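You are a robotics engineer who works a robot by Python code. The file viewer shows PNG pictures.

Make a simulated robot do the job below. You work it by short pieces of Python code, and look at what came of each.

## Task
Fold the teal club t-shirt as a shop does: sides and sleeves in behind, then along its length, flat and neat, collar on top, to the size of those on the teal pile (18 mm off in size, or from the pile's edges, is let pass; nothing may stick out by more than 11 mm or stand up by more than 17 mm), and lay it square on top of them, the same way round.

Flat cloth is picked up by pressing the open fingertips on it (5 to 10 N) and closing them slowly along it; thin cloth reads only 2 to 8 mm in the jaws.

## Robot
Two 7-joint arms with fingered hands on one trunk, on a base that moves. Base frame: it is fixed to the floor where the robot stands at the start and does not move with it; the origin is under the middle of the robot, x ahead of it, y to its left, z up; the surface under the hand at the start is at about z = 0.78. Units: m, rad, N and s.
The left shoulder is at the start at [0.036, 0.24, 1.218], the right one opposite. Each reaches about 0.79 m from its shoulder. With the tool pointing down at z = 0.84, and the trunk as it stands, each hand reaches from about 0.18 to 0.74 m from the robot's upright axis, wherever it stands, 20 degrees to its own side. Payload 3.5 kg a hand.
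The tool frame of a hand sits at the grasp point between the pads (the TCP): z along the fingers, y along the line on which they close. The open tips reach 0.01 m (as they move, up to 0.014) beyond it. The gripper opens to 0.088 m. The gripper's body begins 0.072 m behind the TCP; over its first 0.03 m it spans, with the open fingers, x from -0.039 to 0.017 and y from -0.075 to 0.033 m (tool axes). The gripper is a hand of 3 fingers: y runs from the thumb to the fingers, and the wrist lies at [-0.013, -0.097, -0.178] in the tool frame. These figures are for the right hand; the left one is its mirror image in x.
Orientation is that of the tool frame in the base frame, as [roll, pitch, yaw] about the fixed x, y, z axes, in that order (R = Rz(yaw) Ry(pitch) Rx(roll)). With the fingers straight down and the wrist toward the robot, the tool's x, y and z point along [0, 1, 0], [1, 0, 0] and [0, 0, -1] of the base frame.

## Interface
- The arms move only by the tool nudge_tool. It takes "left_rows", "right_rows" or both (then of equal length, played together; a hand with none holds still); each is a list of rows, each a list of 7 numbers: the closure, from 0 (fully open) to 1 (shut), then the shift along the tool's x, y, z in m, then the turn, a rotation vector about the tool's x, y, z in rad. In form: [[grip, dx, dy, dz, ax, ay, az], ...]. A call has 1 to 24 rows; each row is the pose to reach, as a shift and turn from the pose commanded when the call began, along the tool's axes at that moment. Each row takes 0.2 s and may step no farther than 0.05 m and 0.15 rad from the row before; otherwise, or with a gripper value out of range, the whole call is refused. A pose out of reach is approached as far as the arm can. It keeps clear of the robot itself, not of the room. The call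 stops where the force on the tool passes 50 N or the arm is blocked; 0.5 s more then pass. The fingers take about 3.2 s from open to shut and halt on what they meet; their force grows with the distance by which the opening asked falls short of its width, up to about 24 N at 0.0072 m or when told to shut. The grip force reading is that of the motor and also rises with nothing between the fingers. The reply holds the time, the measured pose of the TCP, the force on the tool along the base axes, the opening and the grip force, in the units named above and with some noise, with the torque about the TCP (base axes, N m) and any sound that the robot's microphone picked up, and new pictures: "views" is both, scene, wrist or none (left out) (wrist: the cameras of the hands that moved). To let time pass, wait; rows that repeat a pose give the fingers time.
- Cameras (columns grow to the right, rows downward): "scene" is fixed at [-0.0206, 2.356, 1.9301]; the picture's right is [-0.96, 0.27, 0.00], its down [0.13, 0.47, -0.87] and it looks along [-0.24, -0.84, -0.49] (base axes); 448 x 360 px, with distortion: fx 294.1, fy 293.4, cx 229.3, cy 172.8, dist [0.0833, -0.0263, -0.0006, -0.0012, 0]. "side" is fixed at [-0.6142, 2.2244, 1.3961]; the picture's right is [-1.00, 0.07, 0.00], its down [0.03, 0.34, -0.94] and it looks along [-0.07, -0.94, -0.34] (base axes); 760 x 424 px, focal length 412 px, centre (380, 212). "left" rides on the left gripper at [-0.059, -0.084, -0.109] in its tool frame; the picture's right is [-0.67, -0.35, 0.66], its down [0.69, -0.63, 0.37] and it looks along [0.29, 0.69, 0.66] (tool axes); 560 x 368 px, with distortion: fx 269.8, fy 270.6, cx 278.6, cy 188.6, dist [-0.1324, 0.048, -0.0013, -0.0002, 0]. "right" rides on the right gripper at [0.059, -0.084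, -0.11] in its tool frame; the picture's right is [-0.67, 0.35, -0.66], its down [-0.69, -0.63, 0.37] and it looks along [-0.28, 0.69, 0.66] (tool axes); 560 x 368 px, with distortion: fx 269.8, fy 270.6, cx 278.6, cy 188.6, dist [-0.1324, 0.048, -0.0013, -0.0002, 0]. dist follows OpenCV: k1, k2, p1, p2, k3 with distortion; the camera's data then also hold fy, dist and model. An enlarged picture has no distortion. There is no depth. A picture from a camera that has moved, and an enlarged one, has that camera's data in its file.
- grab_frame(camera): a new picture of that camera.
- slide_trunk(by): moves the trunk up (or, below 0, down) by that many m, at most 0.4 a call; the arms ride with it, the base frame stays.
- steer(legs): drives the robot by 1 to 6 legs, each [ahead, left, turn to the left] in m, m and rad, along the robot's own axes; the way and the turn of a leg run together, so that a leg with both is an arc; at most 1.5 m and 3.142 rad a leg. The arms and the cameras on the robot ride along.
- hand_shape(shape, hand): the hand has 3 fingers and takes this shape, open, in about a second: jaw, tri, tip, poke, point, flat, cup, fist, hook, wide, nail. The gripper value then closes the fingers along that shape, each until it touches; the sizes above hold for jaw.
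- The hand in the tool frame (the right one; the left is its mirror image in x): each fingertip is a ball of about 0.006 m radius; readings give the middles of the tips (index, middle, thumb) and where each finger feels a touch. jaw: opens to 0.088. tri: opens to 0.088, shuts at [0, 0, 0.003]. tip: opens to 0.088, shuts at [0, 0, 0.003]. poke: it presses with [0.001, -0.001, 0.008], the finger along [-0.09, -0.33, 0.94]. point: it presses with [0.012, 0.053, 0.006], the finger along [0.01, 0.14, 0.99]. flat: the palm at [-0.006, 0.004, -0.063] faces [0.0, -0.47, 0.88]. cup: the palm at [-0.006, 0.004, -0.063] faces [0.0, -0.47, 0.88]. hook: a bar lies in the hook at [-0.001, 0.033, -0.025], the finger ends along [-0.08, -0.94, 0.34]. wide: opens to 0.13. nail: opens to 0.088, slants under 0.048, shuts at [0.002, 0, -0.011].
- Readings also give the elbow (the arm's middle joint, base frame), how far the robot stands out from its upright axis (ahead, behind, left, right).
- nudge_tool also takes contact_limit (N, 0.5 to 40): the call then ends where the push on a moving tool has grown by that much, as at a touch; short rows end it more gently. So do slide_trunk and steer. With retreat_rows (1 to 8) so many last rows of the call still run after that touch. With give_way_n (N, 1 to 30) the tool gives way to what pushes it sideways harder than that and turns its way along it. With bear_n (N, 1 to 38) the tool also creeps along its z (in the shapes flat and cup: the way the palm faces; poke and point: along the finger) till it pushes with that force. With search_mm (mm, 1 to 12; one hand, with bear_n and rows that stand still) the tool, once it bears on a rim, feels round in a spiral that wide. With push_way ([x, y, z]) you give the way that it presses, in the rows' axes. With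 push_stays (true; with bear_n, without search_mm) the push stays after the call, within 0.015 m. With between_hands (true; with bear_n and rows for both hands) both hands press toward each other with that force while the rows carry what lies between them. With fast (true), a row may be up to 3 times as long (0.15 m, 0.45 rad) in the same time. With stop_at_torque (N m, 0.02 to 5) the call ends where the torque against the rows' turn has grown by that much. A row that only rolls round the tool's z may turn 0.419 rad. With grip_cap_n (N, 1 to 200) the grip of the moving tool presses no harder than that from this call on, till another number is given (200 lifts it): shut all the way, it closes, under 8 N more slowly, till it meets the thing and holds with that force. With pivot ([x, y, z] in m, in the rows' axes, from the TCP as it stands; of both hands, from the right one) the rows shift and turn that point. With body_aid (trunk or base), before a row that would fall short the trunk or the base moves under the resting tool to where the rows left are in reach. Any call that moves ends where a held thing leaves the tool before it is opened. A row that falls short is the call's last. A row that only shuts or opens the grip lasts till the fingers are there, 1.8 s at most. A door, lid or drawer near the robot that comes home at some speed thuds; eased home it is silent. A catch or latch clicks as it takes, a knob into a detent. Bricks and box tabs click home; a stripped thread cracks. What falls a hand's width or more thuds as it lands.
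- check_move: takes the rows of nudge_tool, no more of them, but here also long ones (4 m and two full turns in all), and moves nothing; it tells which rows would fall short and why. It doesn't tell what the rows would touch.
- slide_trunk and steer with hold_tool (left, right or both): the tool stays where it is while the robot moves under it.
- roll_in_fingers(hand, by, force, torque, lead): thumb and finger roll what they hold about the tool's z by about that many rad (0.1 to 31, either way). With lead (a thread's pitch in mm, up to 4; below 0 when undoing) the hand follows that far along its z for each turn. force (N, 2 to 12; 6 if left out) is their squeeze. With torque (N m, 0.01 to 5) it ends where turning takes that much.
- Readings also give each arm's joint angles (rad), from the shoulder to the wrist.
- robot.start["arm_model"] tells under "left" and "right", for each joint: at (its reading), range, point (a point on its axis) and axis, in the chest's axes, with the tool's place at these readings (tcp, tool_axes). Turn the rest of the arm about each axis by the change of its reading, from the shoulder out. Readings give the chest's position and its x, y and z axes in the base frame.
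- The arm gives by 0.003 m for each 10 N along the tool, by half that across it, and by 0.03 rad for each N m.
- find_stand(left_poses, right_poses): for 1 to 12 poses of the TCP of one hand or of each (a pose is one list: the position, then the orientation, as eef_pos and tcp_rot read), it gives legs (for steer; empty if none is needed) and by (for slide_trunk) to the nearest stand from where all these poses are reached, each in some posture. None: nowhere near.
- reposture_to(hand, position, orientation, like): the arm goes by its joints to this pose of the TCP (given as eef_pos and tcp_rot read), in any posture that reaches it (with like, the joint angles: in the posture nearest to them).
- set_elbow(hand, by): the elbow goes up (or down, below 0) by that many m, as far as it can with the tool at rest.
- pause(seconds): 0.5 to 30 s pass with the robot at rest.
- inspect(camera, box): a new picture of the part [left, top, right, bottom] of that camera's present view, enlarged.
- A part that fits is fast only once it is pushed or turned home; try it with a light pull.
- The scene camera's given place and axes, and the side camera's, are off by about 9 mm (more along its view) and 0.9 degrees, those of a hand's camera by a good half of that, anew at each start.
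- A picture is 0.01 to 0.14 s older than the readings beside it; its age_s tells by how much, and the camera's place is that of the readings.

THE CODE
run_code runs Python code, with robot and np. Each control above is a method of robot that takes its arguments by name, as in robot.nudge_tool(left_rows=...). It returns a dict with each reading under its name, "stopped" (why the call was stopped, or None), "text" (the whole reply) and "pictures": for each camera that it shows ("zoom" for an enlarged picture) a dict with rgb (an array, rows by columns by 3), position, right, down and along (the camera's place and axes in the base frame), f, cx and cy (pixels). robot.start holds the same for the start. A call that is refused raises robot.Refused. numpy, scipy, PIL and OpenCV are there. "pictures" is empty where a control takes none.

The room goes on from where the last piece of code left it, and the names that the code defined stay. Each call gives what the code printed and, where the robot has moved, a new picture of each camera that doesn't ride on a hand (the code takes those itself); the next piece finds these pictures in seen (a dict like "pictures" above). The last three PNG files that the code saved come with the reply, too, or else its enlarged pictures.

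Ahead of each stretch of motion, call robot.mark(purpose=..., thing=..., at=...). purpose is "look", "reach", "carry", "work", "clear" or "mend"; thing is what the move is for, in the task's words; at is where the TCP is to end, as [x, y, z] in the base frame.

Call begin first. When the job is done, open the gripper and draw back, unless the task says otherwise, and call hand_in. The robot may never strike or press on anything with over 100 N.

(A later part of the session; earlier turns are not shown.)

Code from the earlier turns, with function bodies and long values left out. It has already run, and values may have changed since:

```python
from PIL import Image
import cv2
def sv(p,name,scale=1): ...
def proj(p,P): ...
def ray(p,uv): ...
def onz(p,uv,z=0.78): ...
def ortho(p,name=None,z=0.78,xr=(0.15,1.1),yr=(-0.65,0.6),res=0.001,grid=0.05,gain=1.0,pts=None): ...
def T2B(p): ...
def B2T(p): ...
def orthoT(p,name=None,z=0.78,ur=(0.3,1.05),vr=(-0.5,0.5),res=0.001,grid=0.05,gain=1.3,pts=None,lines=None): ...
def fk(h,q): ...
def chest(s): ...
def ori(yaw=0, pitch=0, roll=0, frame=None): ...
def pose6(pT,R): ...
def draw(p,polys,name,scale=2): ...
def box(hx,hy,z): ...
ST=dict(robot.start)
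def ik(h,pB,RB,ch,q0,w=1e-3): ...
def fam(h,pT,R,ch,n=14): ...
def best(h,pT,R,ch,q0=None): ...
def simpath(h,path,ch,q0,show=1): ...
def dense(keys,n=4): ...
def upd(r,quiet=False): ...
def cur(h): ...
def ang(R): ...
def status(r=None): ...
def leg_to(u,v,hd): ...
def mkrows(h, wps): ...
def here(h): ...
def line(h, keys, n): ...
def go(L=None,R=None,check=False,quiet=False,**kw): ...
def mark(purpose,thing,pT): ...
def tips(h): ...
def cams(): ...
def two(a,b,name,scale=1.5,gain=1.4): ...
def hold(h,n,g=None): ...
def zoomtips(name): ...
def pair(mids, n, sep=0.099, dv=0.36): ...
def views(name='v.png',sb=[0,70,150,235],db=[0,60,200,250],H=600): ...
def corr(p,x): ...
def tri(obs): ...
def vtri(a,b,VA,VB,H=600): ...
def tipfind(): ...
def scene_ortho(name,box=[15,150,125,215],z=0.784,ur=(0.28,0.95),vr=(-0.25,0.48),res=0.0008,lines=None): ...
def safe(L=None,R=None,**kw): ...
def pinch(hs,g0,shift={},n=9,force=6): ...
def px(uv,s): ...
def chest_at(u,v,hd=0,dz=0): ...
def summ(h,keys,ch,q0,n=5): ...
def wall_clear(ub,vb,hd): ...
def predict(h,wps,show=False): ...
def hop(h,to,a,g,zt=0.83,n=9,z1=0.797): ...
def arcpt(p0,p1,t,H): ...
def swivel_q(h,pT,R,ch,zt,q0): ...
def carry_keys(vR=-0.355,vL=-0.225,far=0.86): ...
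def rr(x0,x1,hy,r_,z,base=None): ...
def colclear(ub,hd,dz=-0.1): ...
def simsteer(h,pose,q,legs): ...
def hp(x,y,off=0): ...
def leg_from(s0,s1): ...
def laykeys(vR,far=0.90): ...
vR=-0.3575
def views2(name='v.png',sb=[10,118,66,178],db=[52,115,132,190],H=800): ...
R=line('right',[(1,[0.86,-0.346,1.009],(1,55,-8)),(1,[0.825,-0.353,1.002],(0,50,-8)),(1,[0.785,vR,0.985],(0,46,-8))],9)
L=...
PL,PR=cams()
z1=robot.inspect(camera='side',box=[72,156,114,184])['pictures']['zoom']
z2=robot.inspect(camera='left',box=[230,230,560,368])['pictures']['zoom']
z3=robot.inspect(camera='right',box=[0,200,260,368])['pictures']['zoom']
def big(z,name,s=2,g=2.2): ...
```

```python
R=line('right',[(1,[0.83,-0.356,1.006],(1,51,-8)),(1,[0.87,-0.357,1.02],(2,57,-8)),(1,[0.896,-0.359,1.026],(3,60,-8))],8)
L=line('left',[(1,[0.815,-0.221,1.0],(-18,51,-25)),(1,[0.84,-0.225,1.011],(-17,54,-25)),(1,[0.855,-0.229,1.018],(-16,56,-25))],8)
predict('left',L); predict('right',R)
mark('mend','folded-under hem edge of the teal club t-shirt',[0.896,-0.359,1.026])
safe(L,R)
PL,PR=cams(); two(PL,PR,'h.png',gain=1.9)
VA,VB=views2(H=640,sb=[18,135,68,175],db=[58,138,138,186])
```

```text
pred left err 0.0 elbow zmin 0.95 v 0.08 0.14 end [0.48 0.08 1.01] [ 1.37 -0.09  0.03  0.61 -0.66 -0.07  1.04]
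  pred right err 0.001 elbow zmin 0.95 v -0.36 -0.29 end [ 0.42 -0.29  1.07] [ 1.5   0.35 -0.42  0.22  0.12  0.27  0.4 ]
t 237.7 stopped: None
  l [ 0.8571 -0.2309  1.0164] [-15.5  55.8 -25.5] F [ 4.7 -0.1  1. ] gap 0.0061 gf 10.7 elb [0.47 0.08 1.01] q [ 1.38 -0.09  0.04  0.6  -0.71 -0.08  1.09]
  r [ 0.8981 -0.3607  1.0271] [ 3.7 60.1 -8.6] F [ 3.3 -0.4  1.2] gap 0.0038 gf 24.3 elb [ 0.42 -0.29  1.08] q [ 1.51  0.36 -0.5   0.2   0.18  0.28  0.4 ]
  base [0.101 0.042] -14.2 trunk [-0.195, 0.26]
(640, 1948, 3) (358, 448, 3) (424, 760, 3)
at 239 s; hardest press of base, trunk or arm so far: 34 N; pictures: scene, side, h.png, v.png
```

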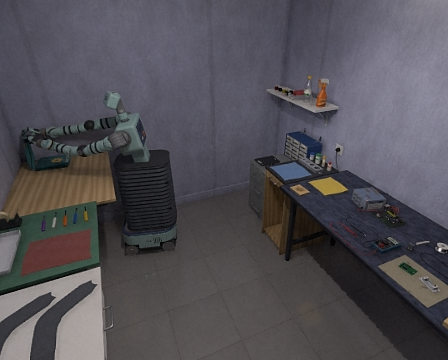

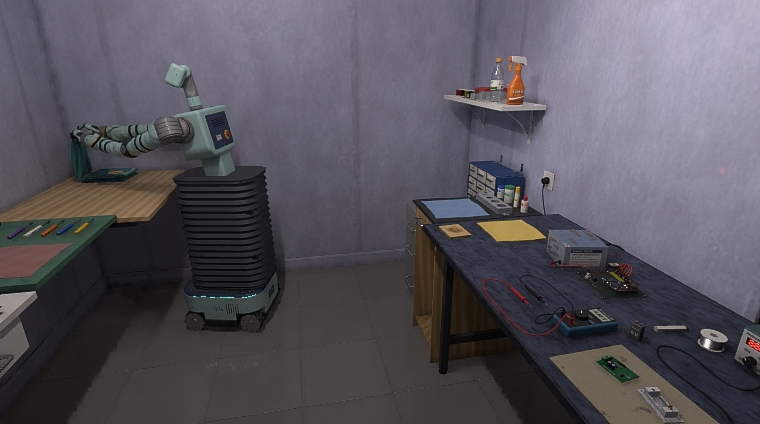

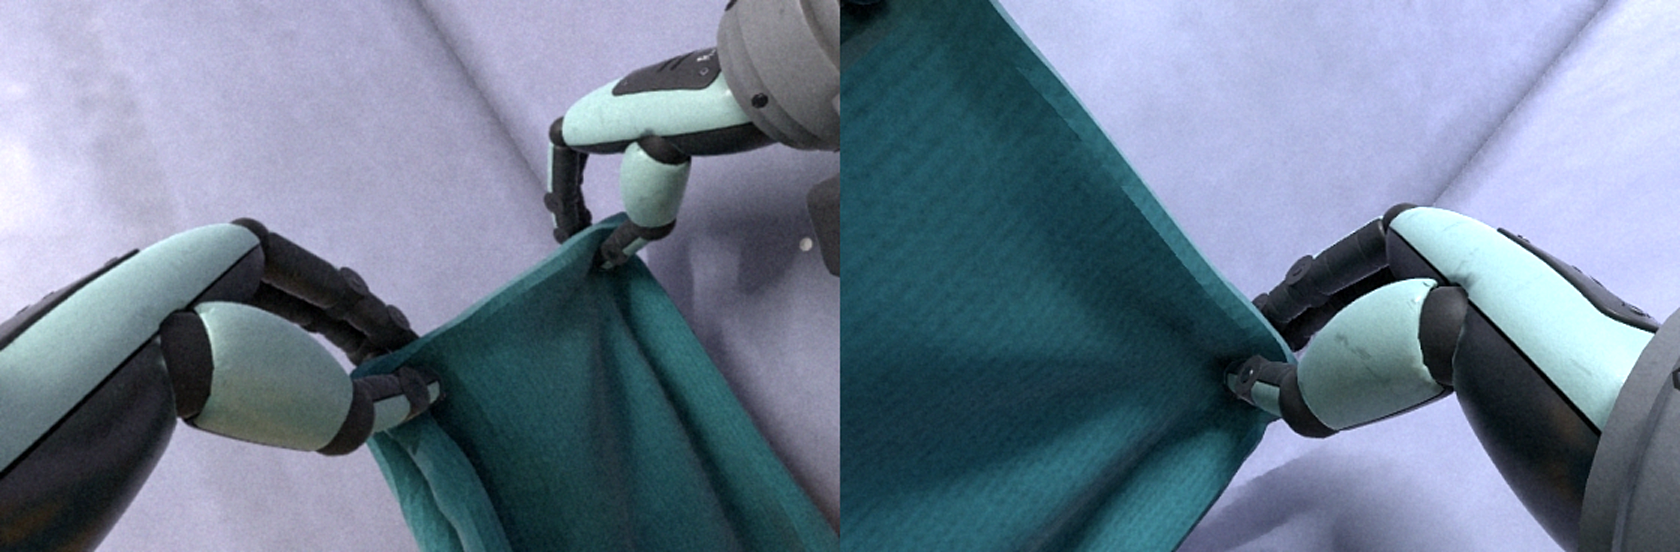

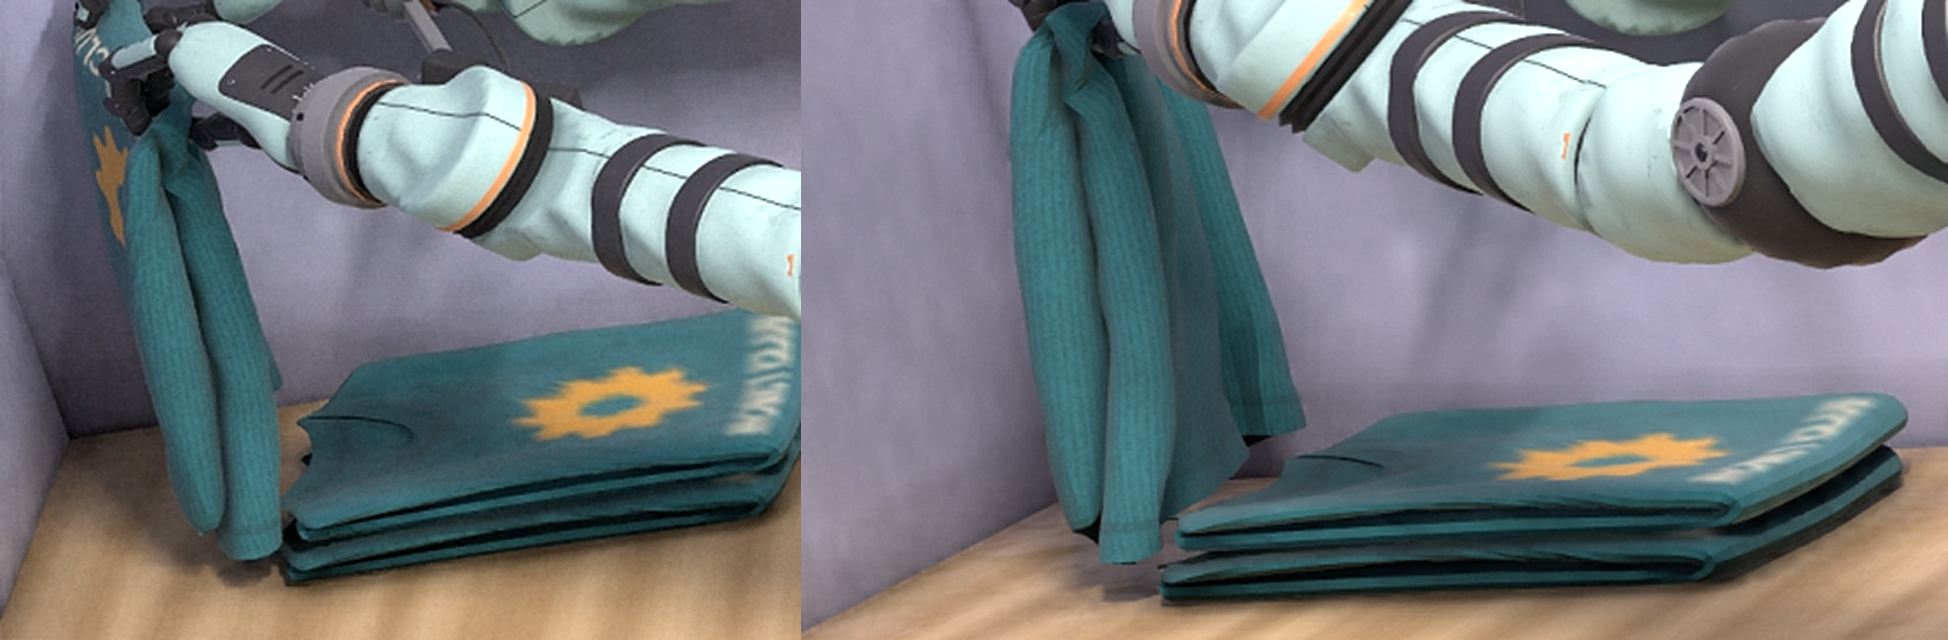

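```python
for n_,a1,b1 in[('hem left',(279,548),(1162,552)),('band',(230,558),(1101,560)),('hem right',(281,385),(1306,425)),('pile L',(305,524),(1184,528)),('pile R',(357,368),(1372,415)),('tipR',(299,420),(1290,459)),('tipL',(282,498),(1166,519))]:
    print(n_,vtri(a1,b1,VA,VB,H=640).round(3))
z1=robot.inspect(camera='side',box=[68,156,110,184])['pictures']['zoom']; z2=robot.inspect(camera='left',box=[330,200,560,368])['pictures']['zoom']; z3=robot.inspect(camera='right',box=[60,200,320,368])['pictures']['zoom']
big(z1,'z1.png'); big(z2,'z2.png',2,2.6); big(z3,'z3.png',2,2.8)
```

```text
hem left [ 0.872 -0.208  0.799]
band [ 0.894 -0.206  0.798]
hem right [ 0.888 -0.389  0.81 ]
pile L [ 0.857 -0.201  0.811]
pile R [ 0.849 -0.366  0.82 ]
tipR [ 0.877 -0.345  0.806]
tipL [ 0.871 -0.224  0.813]
at 240 s; hardest press of base, trunk or arm so far: 34 N; pictures: z1.png, z2.png, z3.png
```

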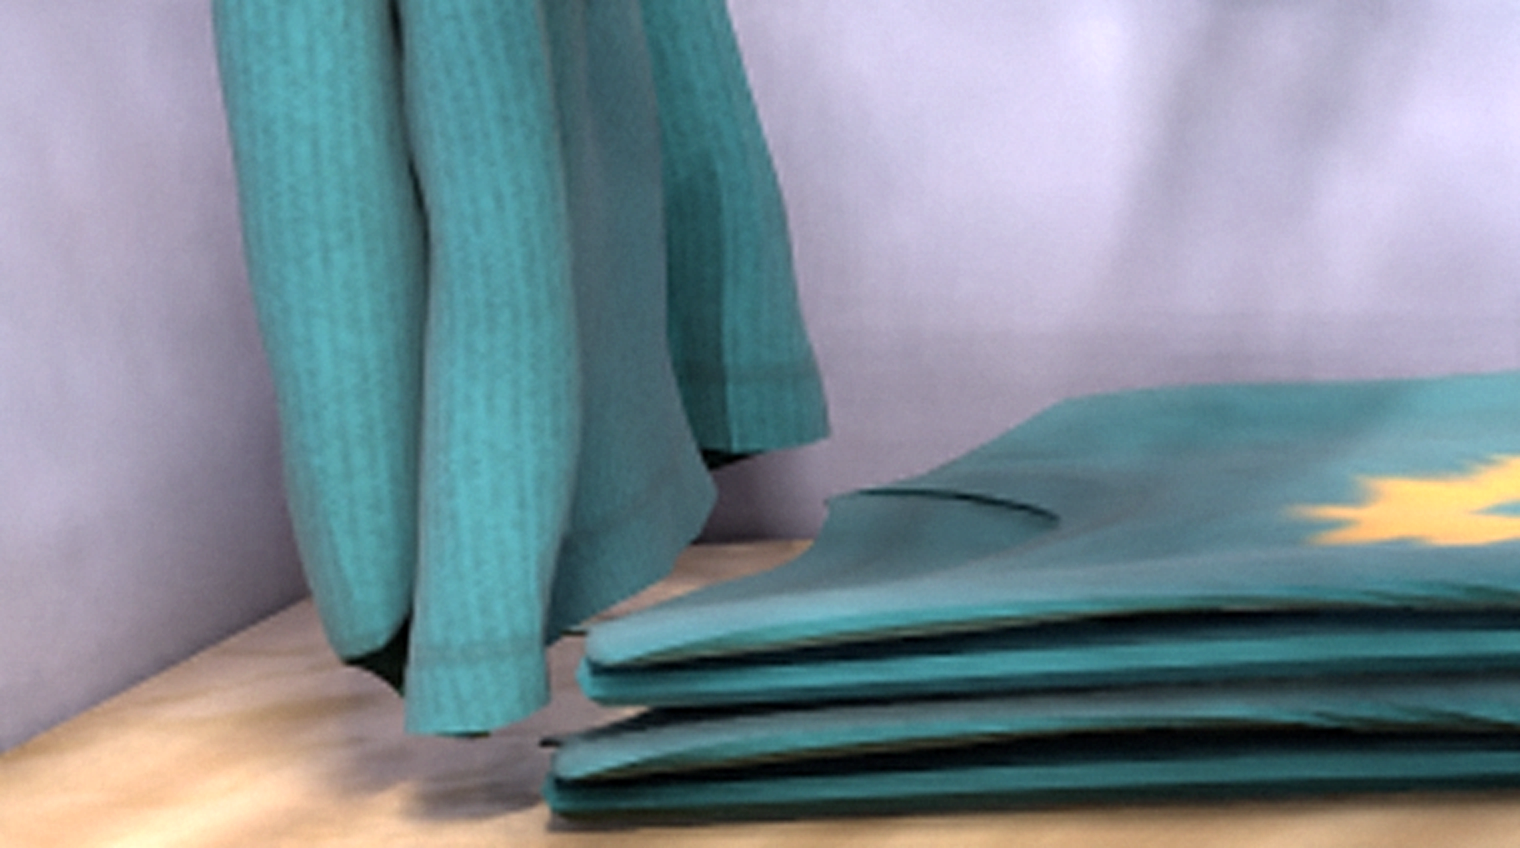

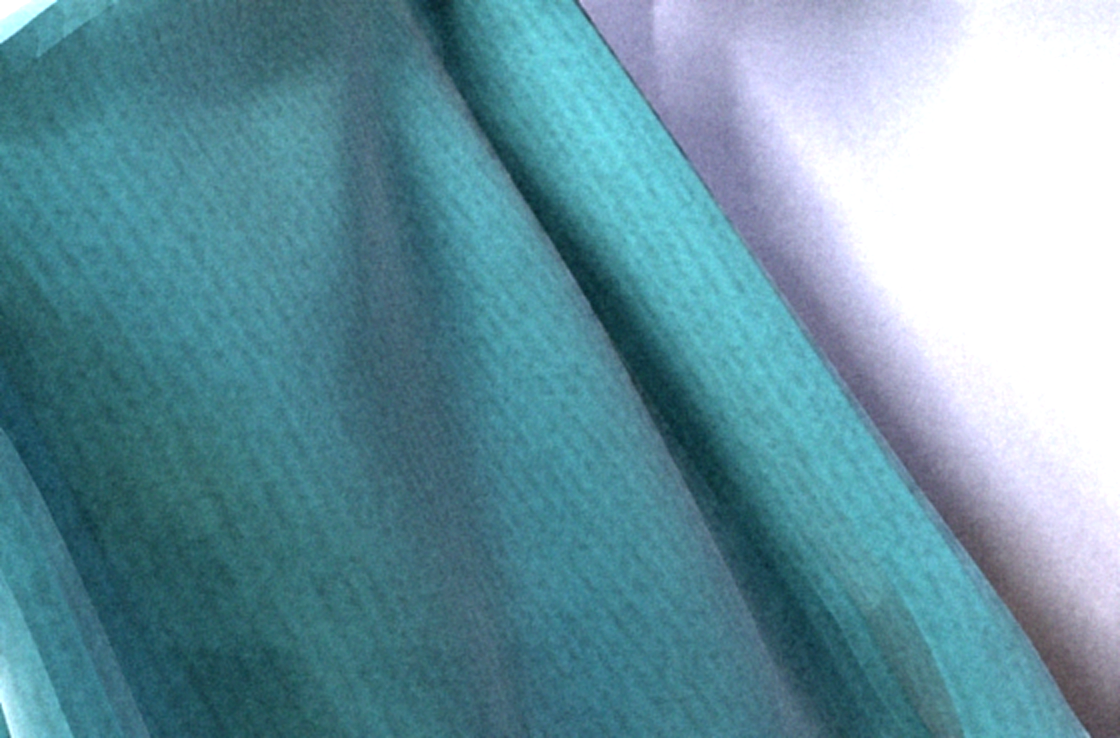

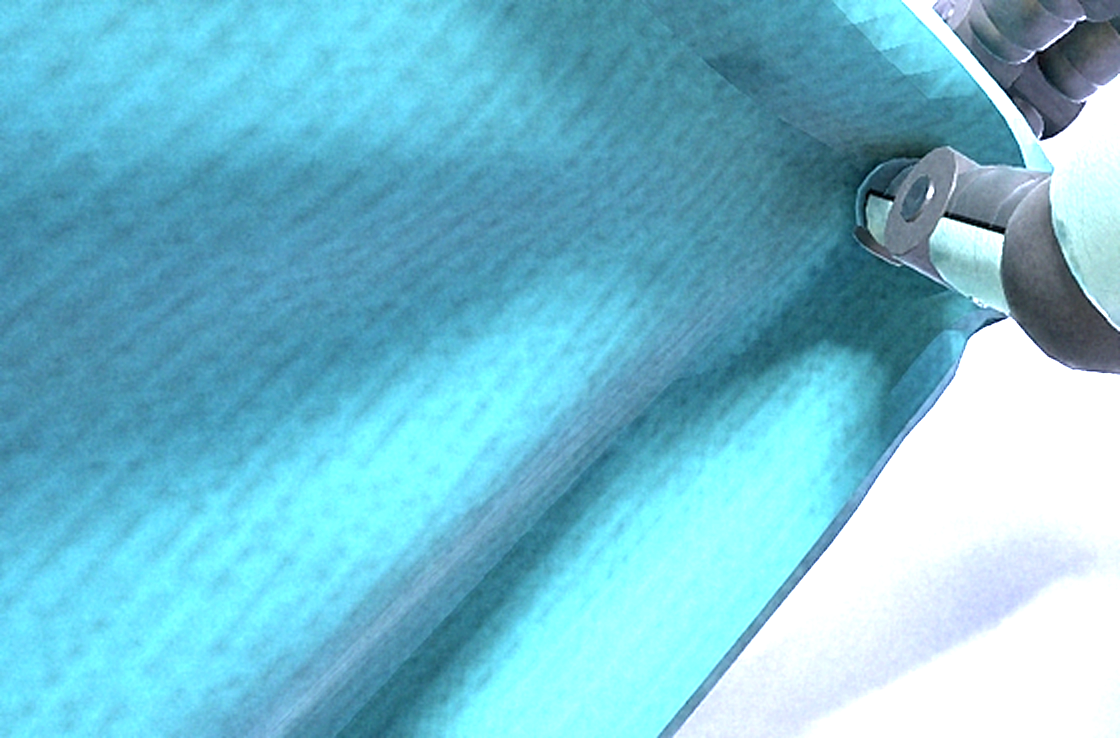

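```python
R=line('right',[(1,[0.888,-0.362,1.013],(3,59,-8)),(1,[0.85,-0.361,1.005],(2,55,-8)),(1,[0.815,-0.357,1.001],(1,50,-8)),(1,[0.79,-0.354,0.993],(1,47,-8))],10)
Lk=[]
for g_,p_,a_ in R:
    u=p_[0]; ul=np.interp(u,[0.79,0.815,0.85,0.89],[0.792,0.83,0.857,0.857]); dv=np.sqrt(0.137**2-(ul-u)**2)
    Lk.append((1,[ul,p_[1]+dv,np.interp(u,[0.79,0.85,0.89],[0.993,1.007,1.014])],(np.interp(u,[0.79,0.85,0.89],[-19,-19,-16]),np.interp(u,[0.79,0.85,0.89],[49,55,56]),-25)))
L=Lk
predict('left',L); predict('right',R)
mark('carry','teal club t-shirt onto the teal pile',[0.655,-0.29,0.845])
safe(L,R)
PL,PR=cams(); two(PL,PR,'h.png',gain=1.9)
VA,VB=views2(H=640,sb=[18,135,68,175],db=[62,138,142,186])
```

```text
pred left err 0.0 elbow zmin 0.96 v 0.08 0.15 end [0.48 0.15 0.96] [ 1.16  0.14 -0.5   1.14 -0.07 -0.52  1.18]
  pred right err 0.0 elbow zmin 0.95 v -0.37 -0.3 end [ 0.32 -0.37  0.95] [ 0.96  0.52 -0.24  1.35  0.39 -0.66  0.5 ]
t 242.1 stopped: None
  l [ 0.7905 -0.2147  0.9934] [-19.   49.3 -25.1] F [0.1 1.  0. ] gap 0.0034 gf 11.1 elb [0.49 0.17 0.97] q [ 1.19  0.21 -0.63  1.17 -0.1  -0.56  1.38]
  r [ 0.7878 -0.3524  0.9914] [ 0.4 46.8 -7.5] F [ 4.5 -0.2  2.1] gap 0.0038 gf 24.6 elb [ 0.32 -0.35  0.94] q [ 0.94  0.43 -0.12  1.38  0.42 -0.7   0.36]
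  base [0.101 0.042] -14.2 trunk [-0.195, 0.26]
(640, 1948, 3) (358, 448, 3) (424, 760, 3)
at 242 s; hardest press of base, trunk or arm so far: 34 N; pictures: scene, side, h.png, v.png
```

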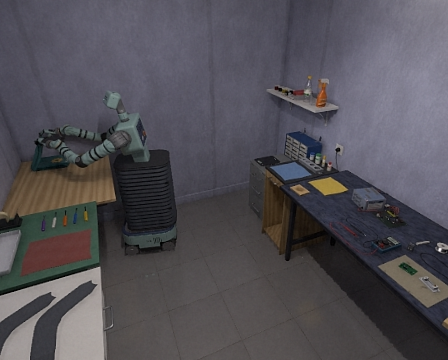

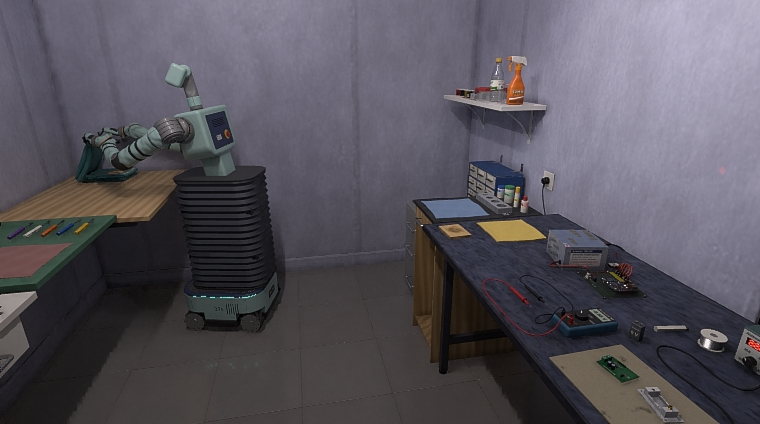

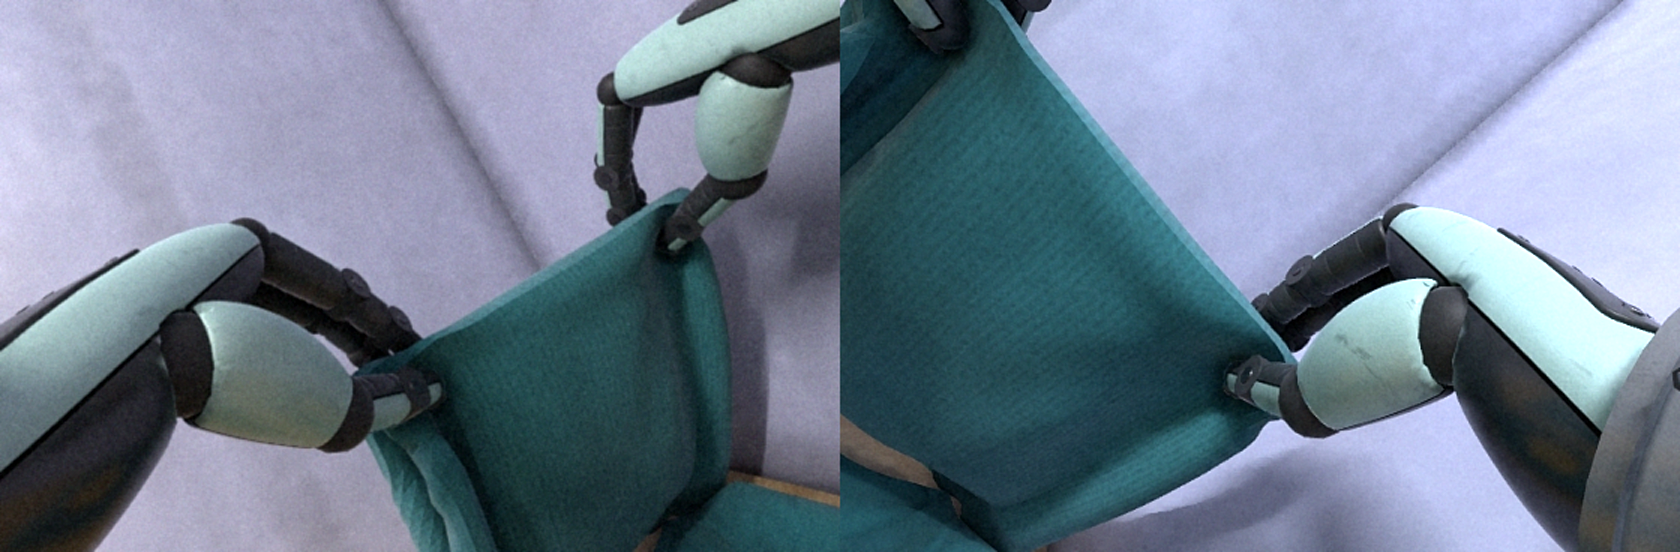

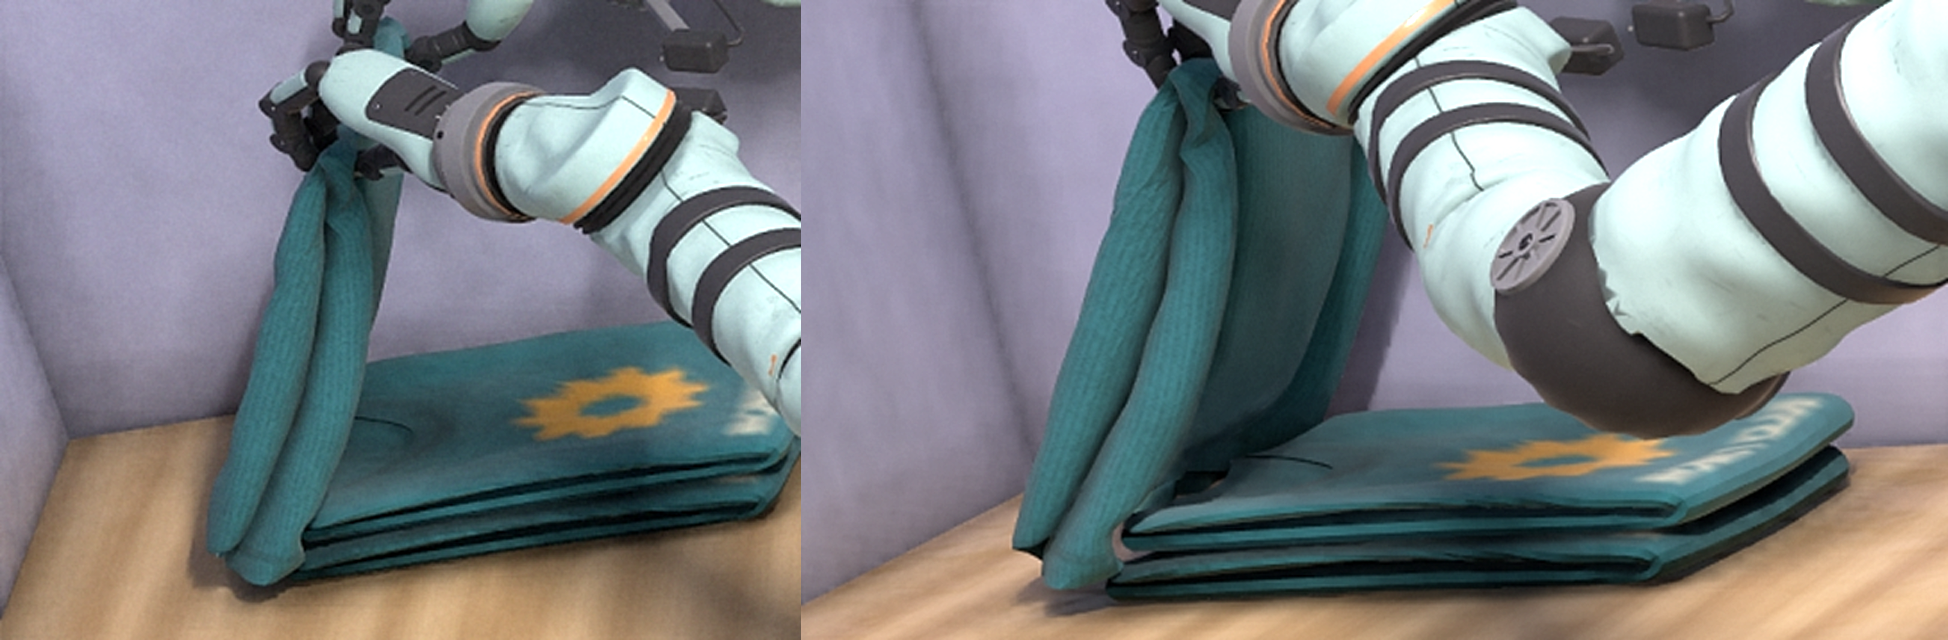

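```python
z1=robot.inspect(camera='side',box=[72,150,122,184])['pictures']['zoom']; z2=robot.inspect(camera='left',box=[200,200,520,368])['pictures']['zoom']; z3=robot.inspect(camera='right',box=[0,0,200,140])['pictures']['zoom']
big(z1,'z1.png'); big(z2,'z2.png',2.5,2.6); big(z3,'z3.png',2,2.8)
print(tips('left').round(4))
for n_,a1,b1 in[('hem left',(304,563),(1120,575)),('band',(262,586),(1065,590)),('shoulder',(213,552),(1015,548))]:
    print(n_,vtri(a1,b1,VA,VB,H=640).round(3))
```

```text
[[ 0.7962 -0.2235  1.0007]
 [ 0.8034 -0.2114  0.9959]
 [ 0.7872 -0.2187  0.9886]]
hem left [ 0.861 -0.193  0.793]
band [ 0.879 -0.184  0.79 ]
shoulder [ 0.897 -0.193  0.807]
at 242 s; hardest press of base, trunk or arm so far: 34 N; pictures: z1.png, z2.png, z3.png
```

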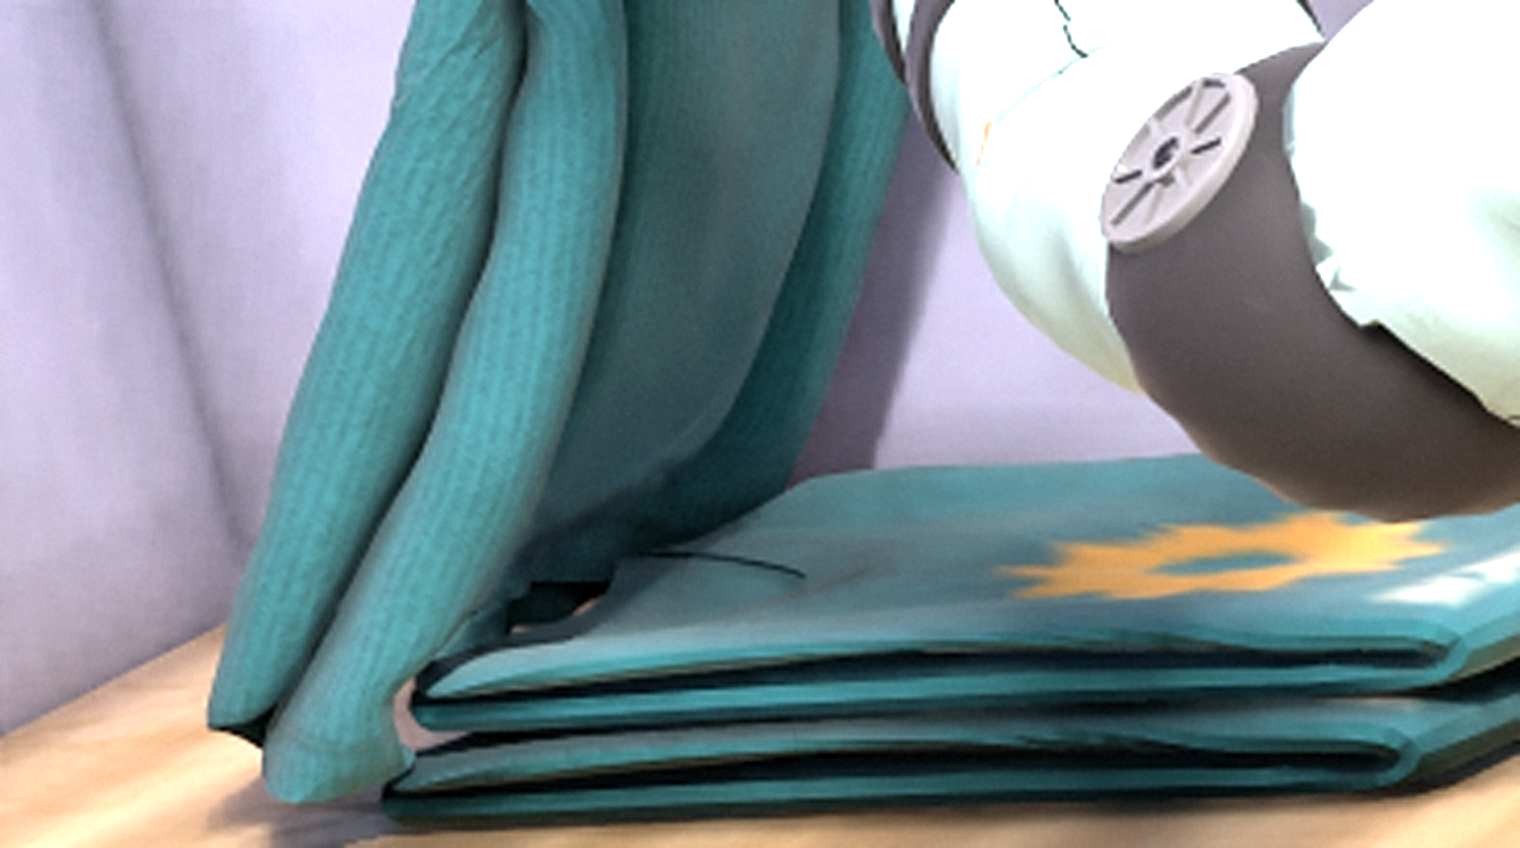

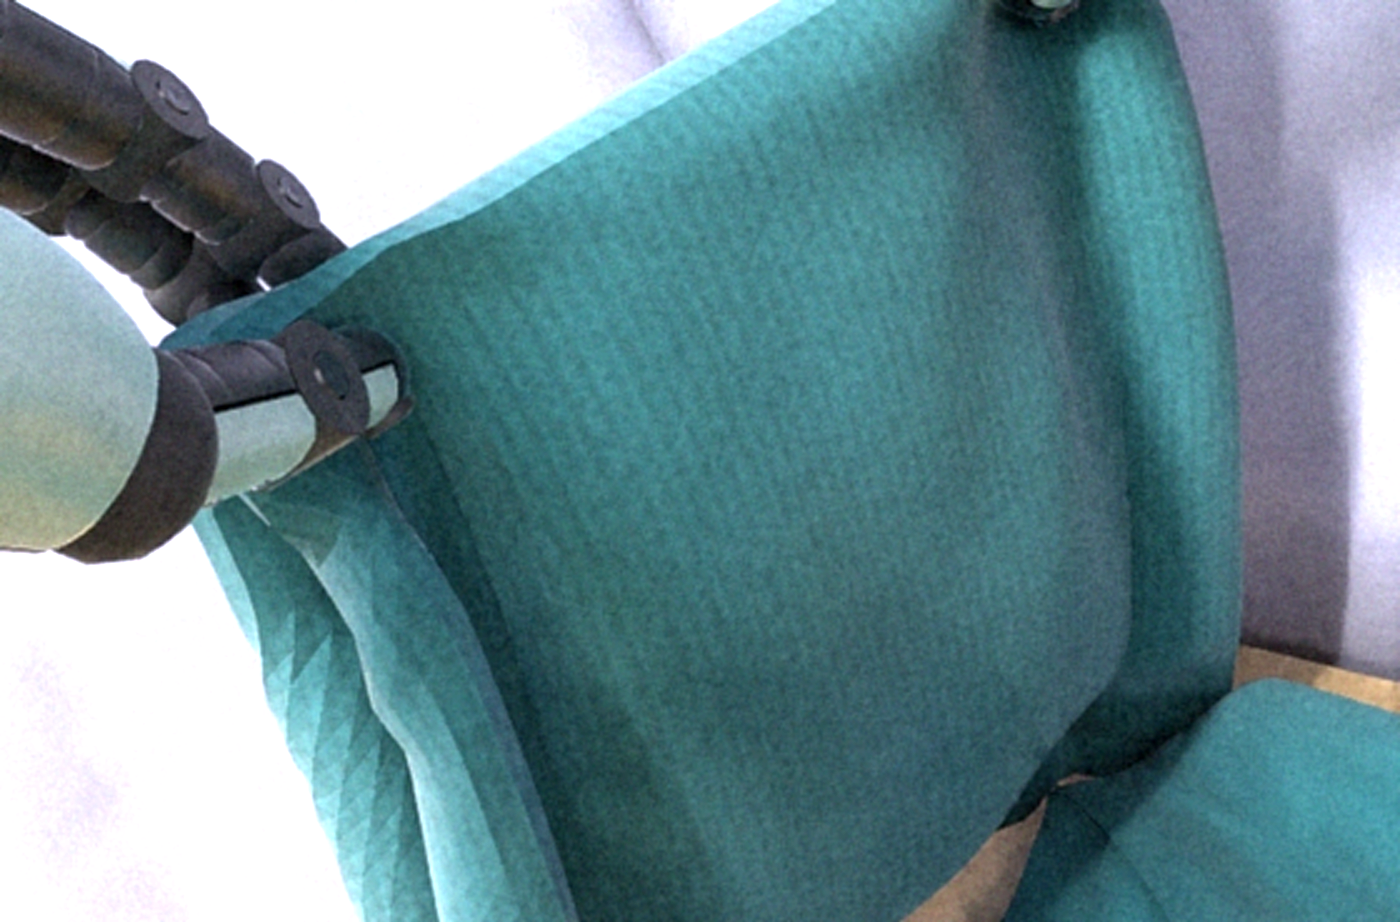

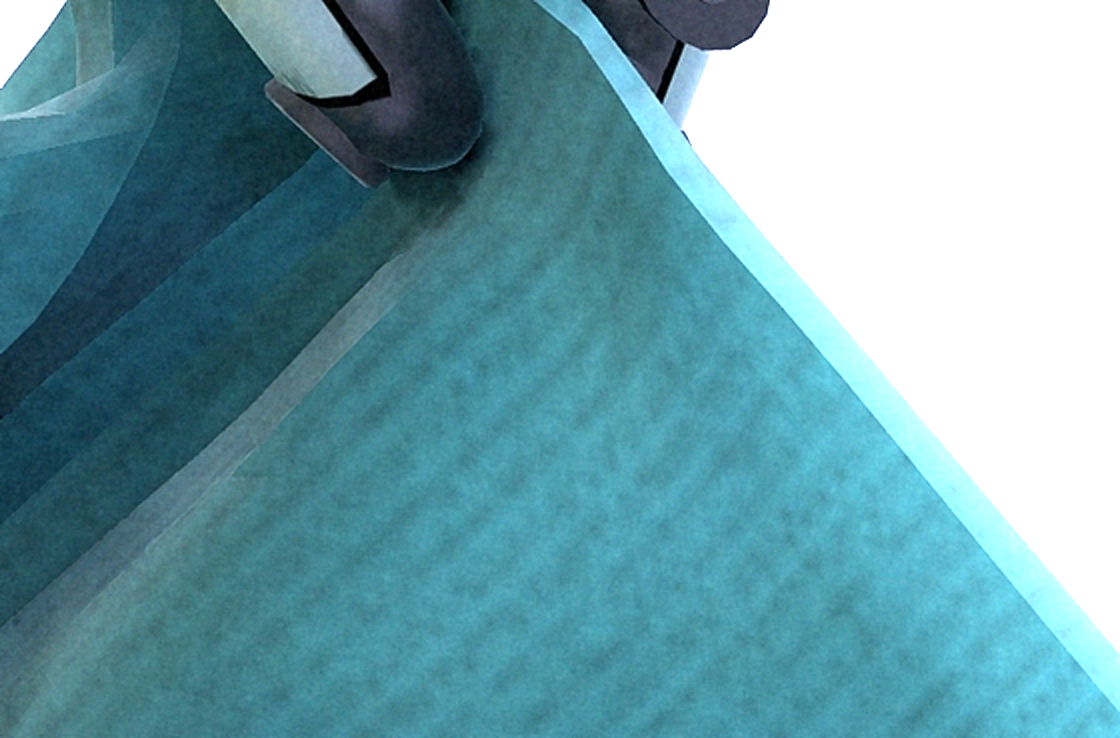

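```python
R=line('right',[(1,[0.745,-0.356,0.96],(0,45,-8)),(1,[0.705,-0.358,0.91],(0,42,-8))],7)
L=line('left',[(1,[0.745,-0.221,0.96],(-17,47,-25)),(1,[0.705,-0.223,0.91],(-15,44,-25))],7)
predict('left',L); predict('right',R)
chN=chest(ST)
for h,k in(('right',[(R[-1][1],R[-1][2]),([0.655,-0.358,0.85],(0,38,-8))]),('left',[(L[-1][1],L[-1][2]),([0.655,-0.223,0.85],(-13,40,-25))])):
    rows=simpath(h,dense([here(h)]+k,4),chN,ST[h+'_joint angles'],0)
    q=rows[-1][0]; print(h,q.round(2),B2T(fk(h,q)[2]@chN[1].T+chN[0]).round(3).tolist())
```

```text
pred left err 0.0 elbow zmin 0.9 v 0.16 0.16 end [0.43 0.16 0.9 ] [ 0.92  0.07 -0.64  1.37 -0.29 -0.79  1.47]
  pred right err 0.0 elbow zmin 0.88 v -0.35 -0.35 end [ 0.25 -0.35  0.88] [ 0.63  0.44 -0.11  1.66  0.4  -0.77  0.39]
right [ 0.45  0.45 -0.12  1.75  0.38 -0.75  0.38] [[0.122, -0.147, 1.111], [0.113, -0.214, 1.111], [0.129, -0.256, 1.032], [0.192, -0.353, 0.854], [0.288, -0.36, 0.862], [0.469, -0.346, 0.931], [0.522, -0.352, 0.917]]
left [ 0.75 -0.01 -0.69  1.41 -0.42 -0.84  1.54] [[0.208, 0.188, 1.111], [0.238, 0.248, 1.114], [0.28, 0.229, 1.037], [0.388, 0.16, 0.866], [0.433, 0.076, 0.862], [0.505, -0.099, 0.907], [0.55, -0.129, 0.898]]
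at 242 s; hardest press of base, trunk or arm so far: 34 N; pictures: none, as the robot has not moved
```

```python
R=line('right',[(1,[0.745,-0.356,0.96],(0,44,-8)),(1,[0.705,-0.358,0.91],(0,40,-8))],7)
L=line('left',[(1,[0.745,-0.221,0.96],(-17,45,-25)),(1,[0.705,-0.223,0.91],(-15,40,-25))],7)
safe(L,R)
PL,PR=cams(); two(PL,PR,'h.png',gain=1.9)
VA,VB=views2(H=640,sb=[22,140,72,178],db=[66,145,146,188])
```

```text
t 244.4 stopped: None
  l [ 0.7044 -0.2231  0.9112] [-15.3  39.7 -24.8] F [ 1.5 -0.1  0.5] gap 0.0032 gf 10.6 elb [0.44 0.16 0.9 ] q [ 0.94  0.07 -0.63  1.39 -0.13 -0.87  1.41]
  r [ 0.7046 -0.3583  0.9099] [ 0.1 39.9 -8.2] F [ 4.6 -0.2  1.5] gap 0.0038 gf 24.1 elb [ 0.25 -0.36  0.88] q [ 0.64  0.46 -0.11  1.67  0.44 -0.83  0.4 ]
  base [0.101 0.042] -14.2 trunk [-0.195, 0.26]
(640, 1948, 3) (358, 448, 3) (424, 760, 3)
at 244 s; hardest press of base, trunk or arm so far: 34 N; pictures: scene, side, h.png, v.png
```

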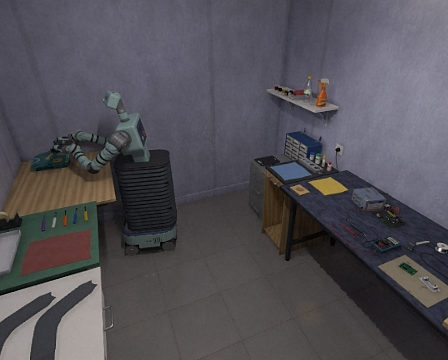

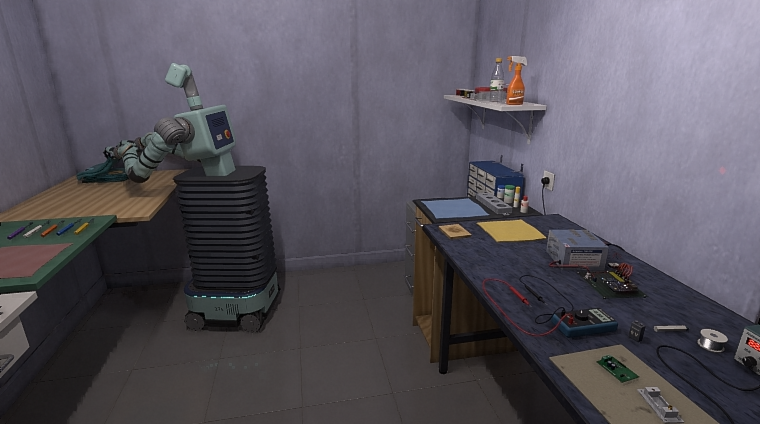

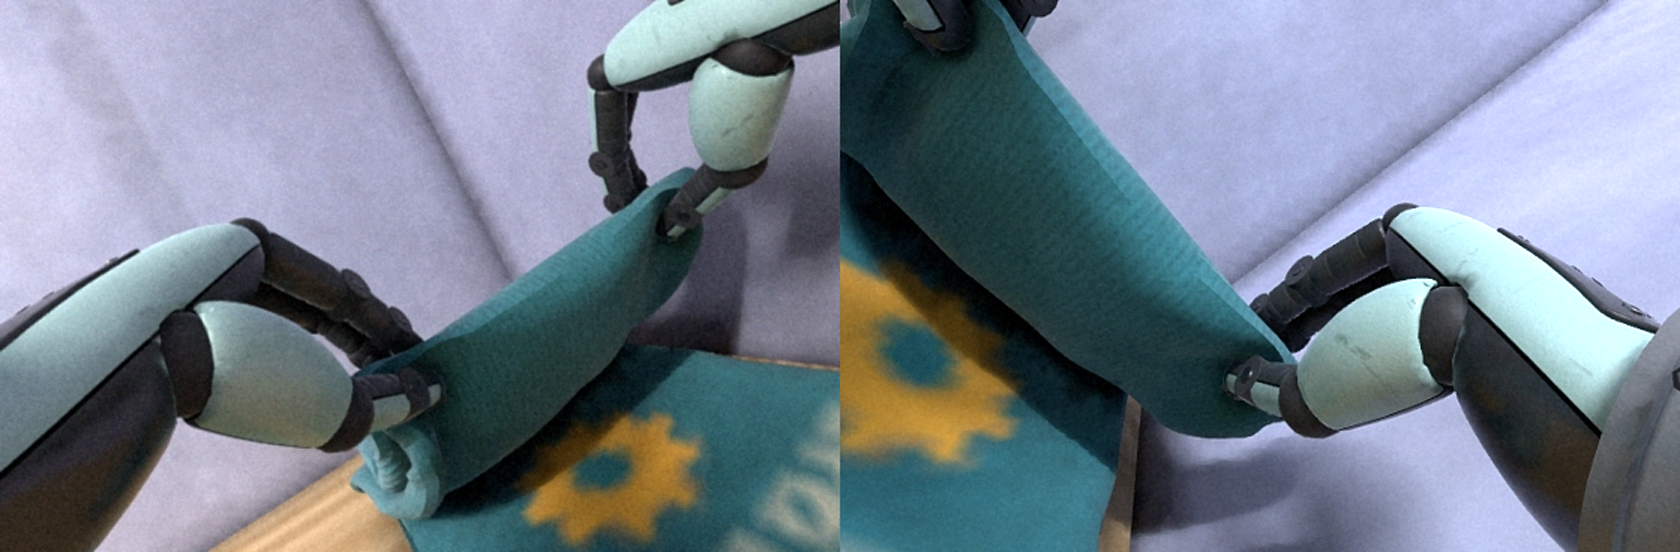

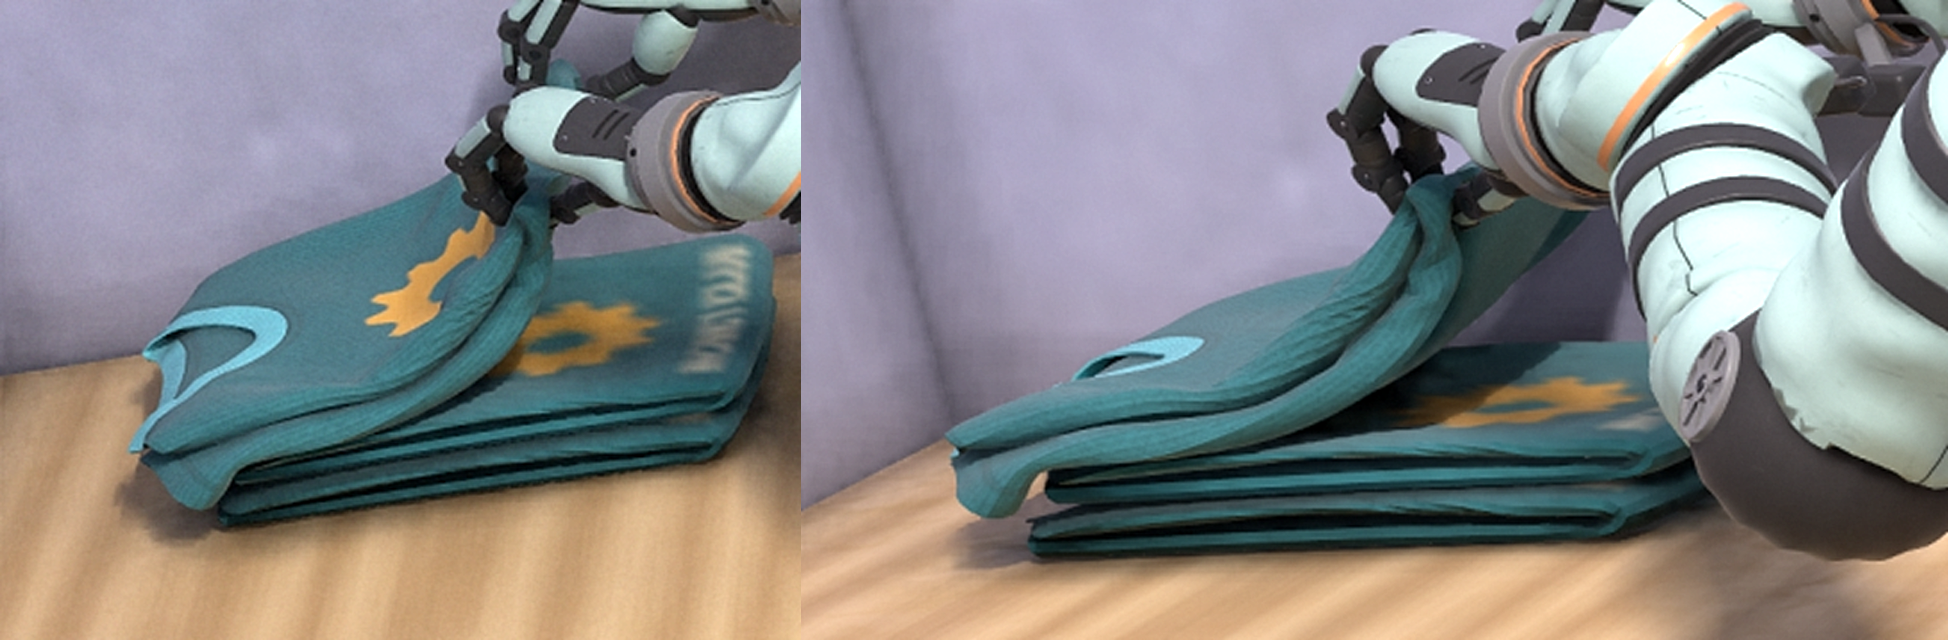

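```python
z1=robot.inspect(camera='side',box=[72,152,122,186])['pictures']['zoom']; z2=robot.inspect(camera='left',box=[200,250,380,368])['pictures']['zoom']; z3=robot.inspect(camera='right',box=[0,60,260,368])['pictures']['zoom']
big(z1,'z1.png'); big(z2,'z2.png',2,2.4); big(z3,'z3.png',2,2.8)
for n_,a1,b1 in[('shoulder L',(146,447),(953,447)),('collar tip R',(145,355),(1072,378)),('hem L',(195,510),(990,517)),('pile L low',(222,520),(1033,548)),('neck front',(287,322),(1203,345))]:
    print(n_,vtri(a1,b1,VA,VB,H=640).round(3))
```

```text
shoulder L [ 0.892 -0.209  0.825]
collar tip R [ 0.909 -0.34   0.819]
hem L [ 0.875 -0.184  0.801]
pile L low [ 0.871 -0.202  0.784]
neck front [ 0.838 -0.298  0.84 ]
at 244 s; hardest press of base, trunk or arm so far: 34 N; pictures: z1.png, z2.png, z3.png
```

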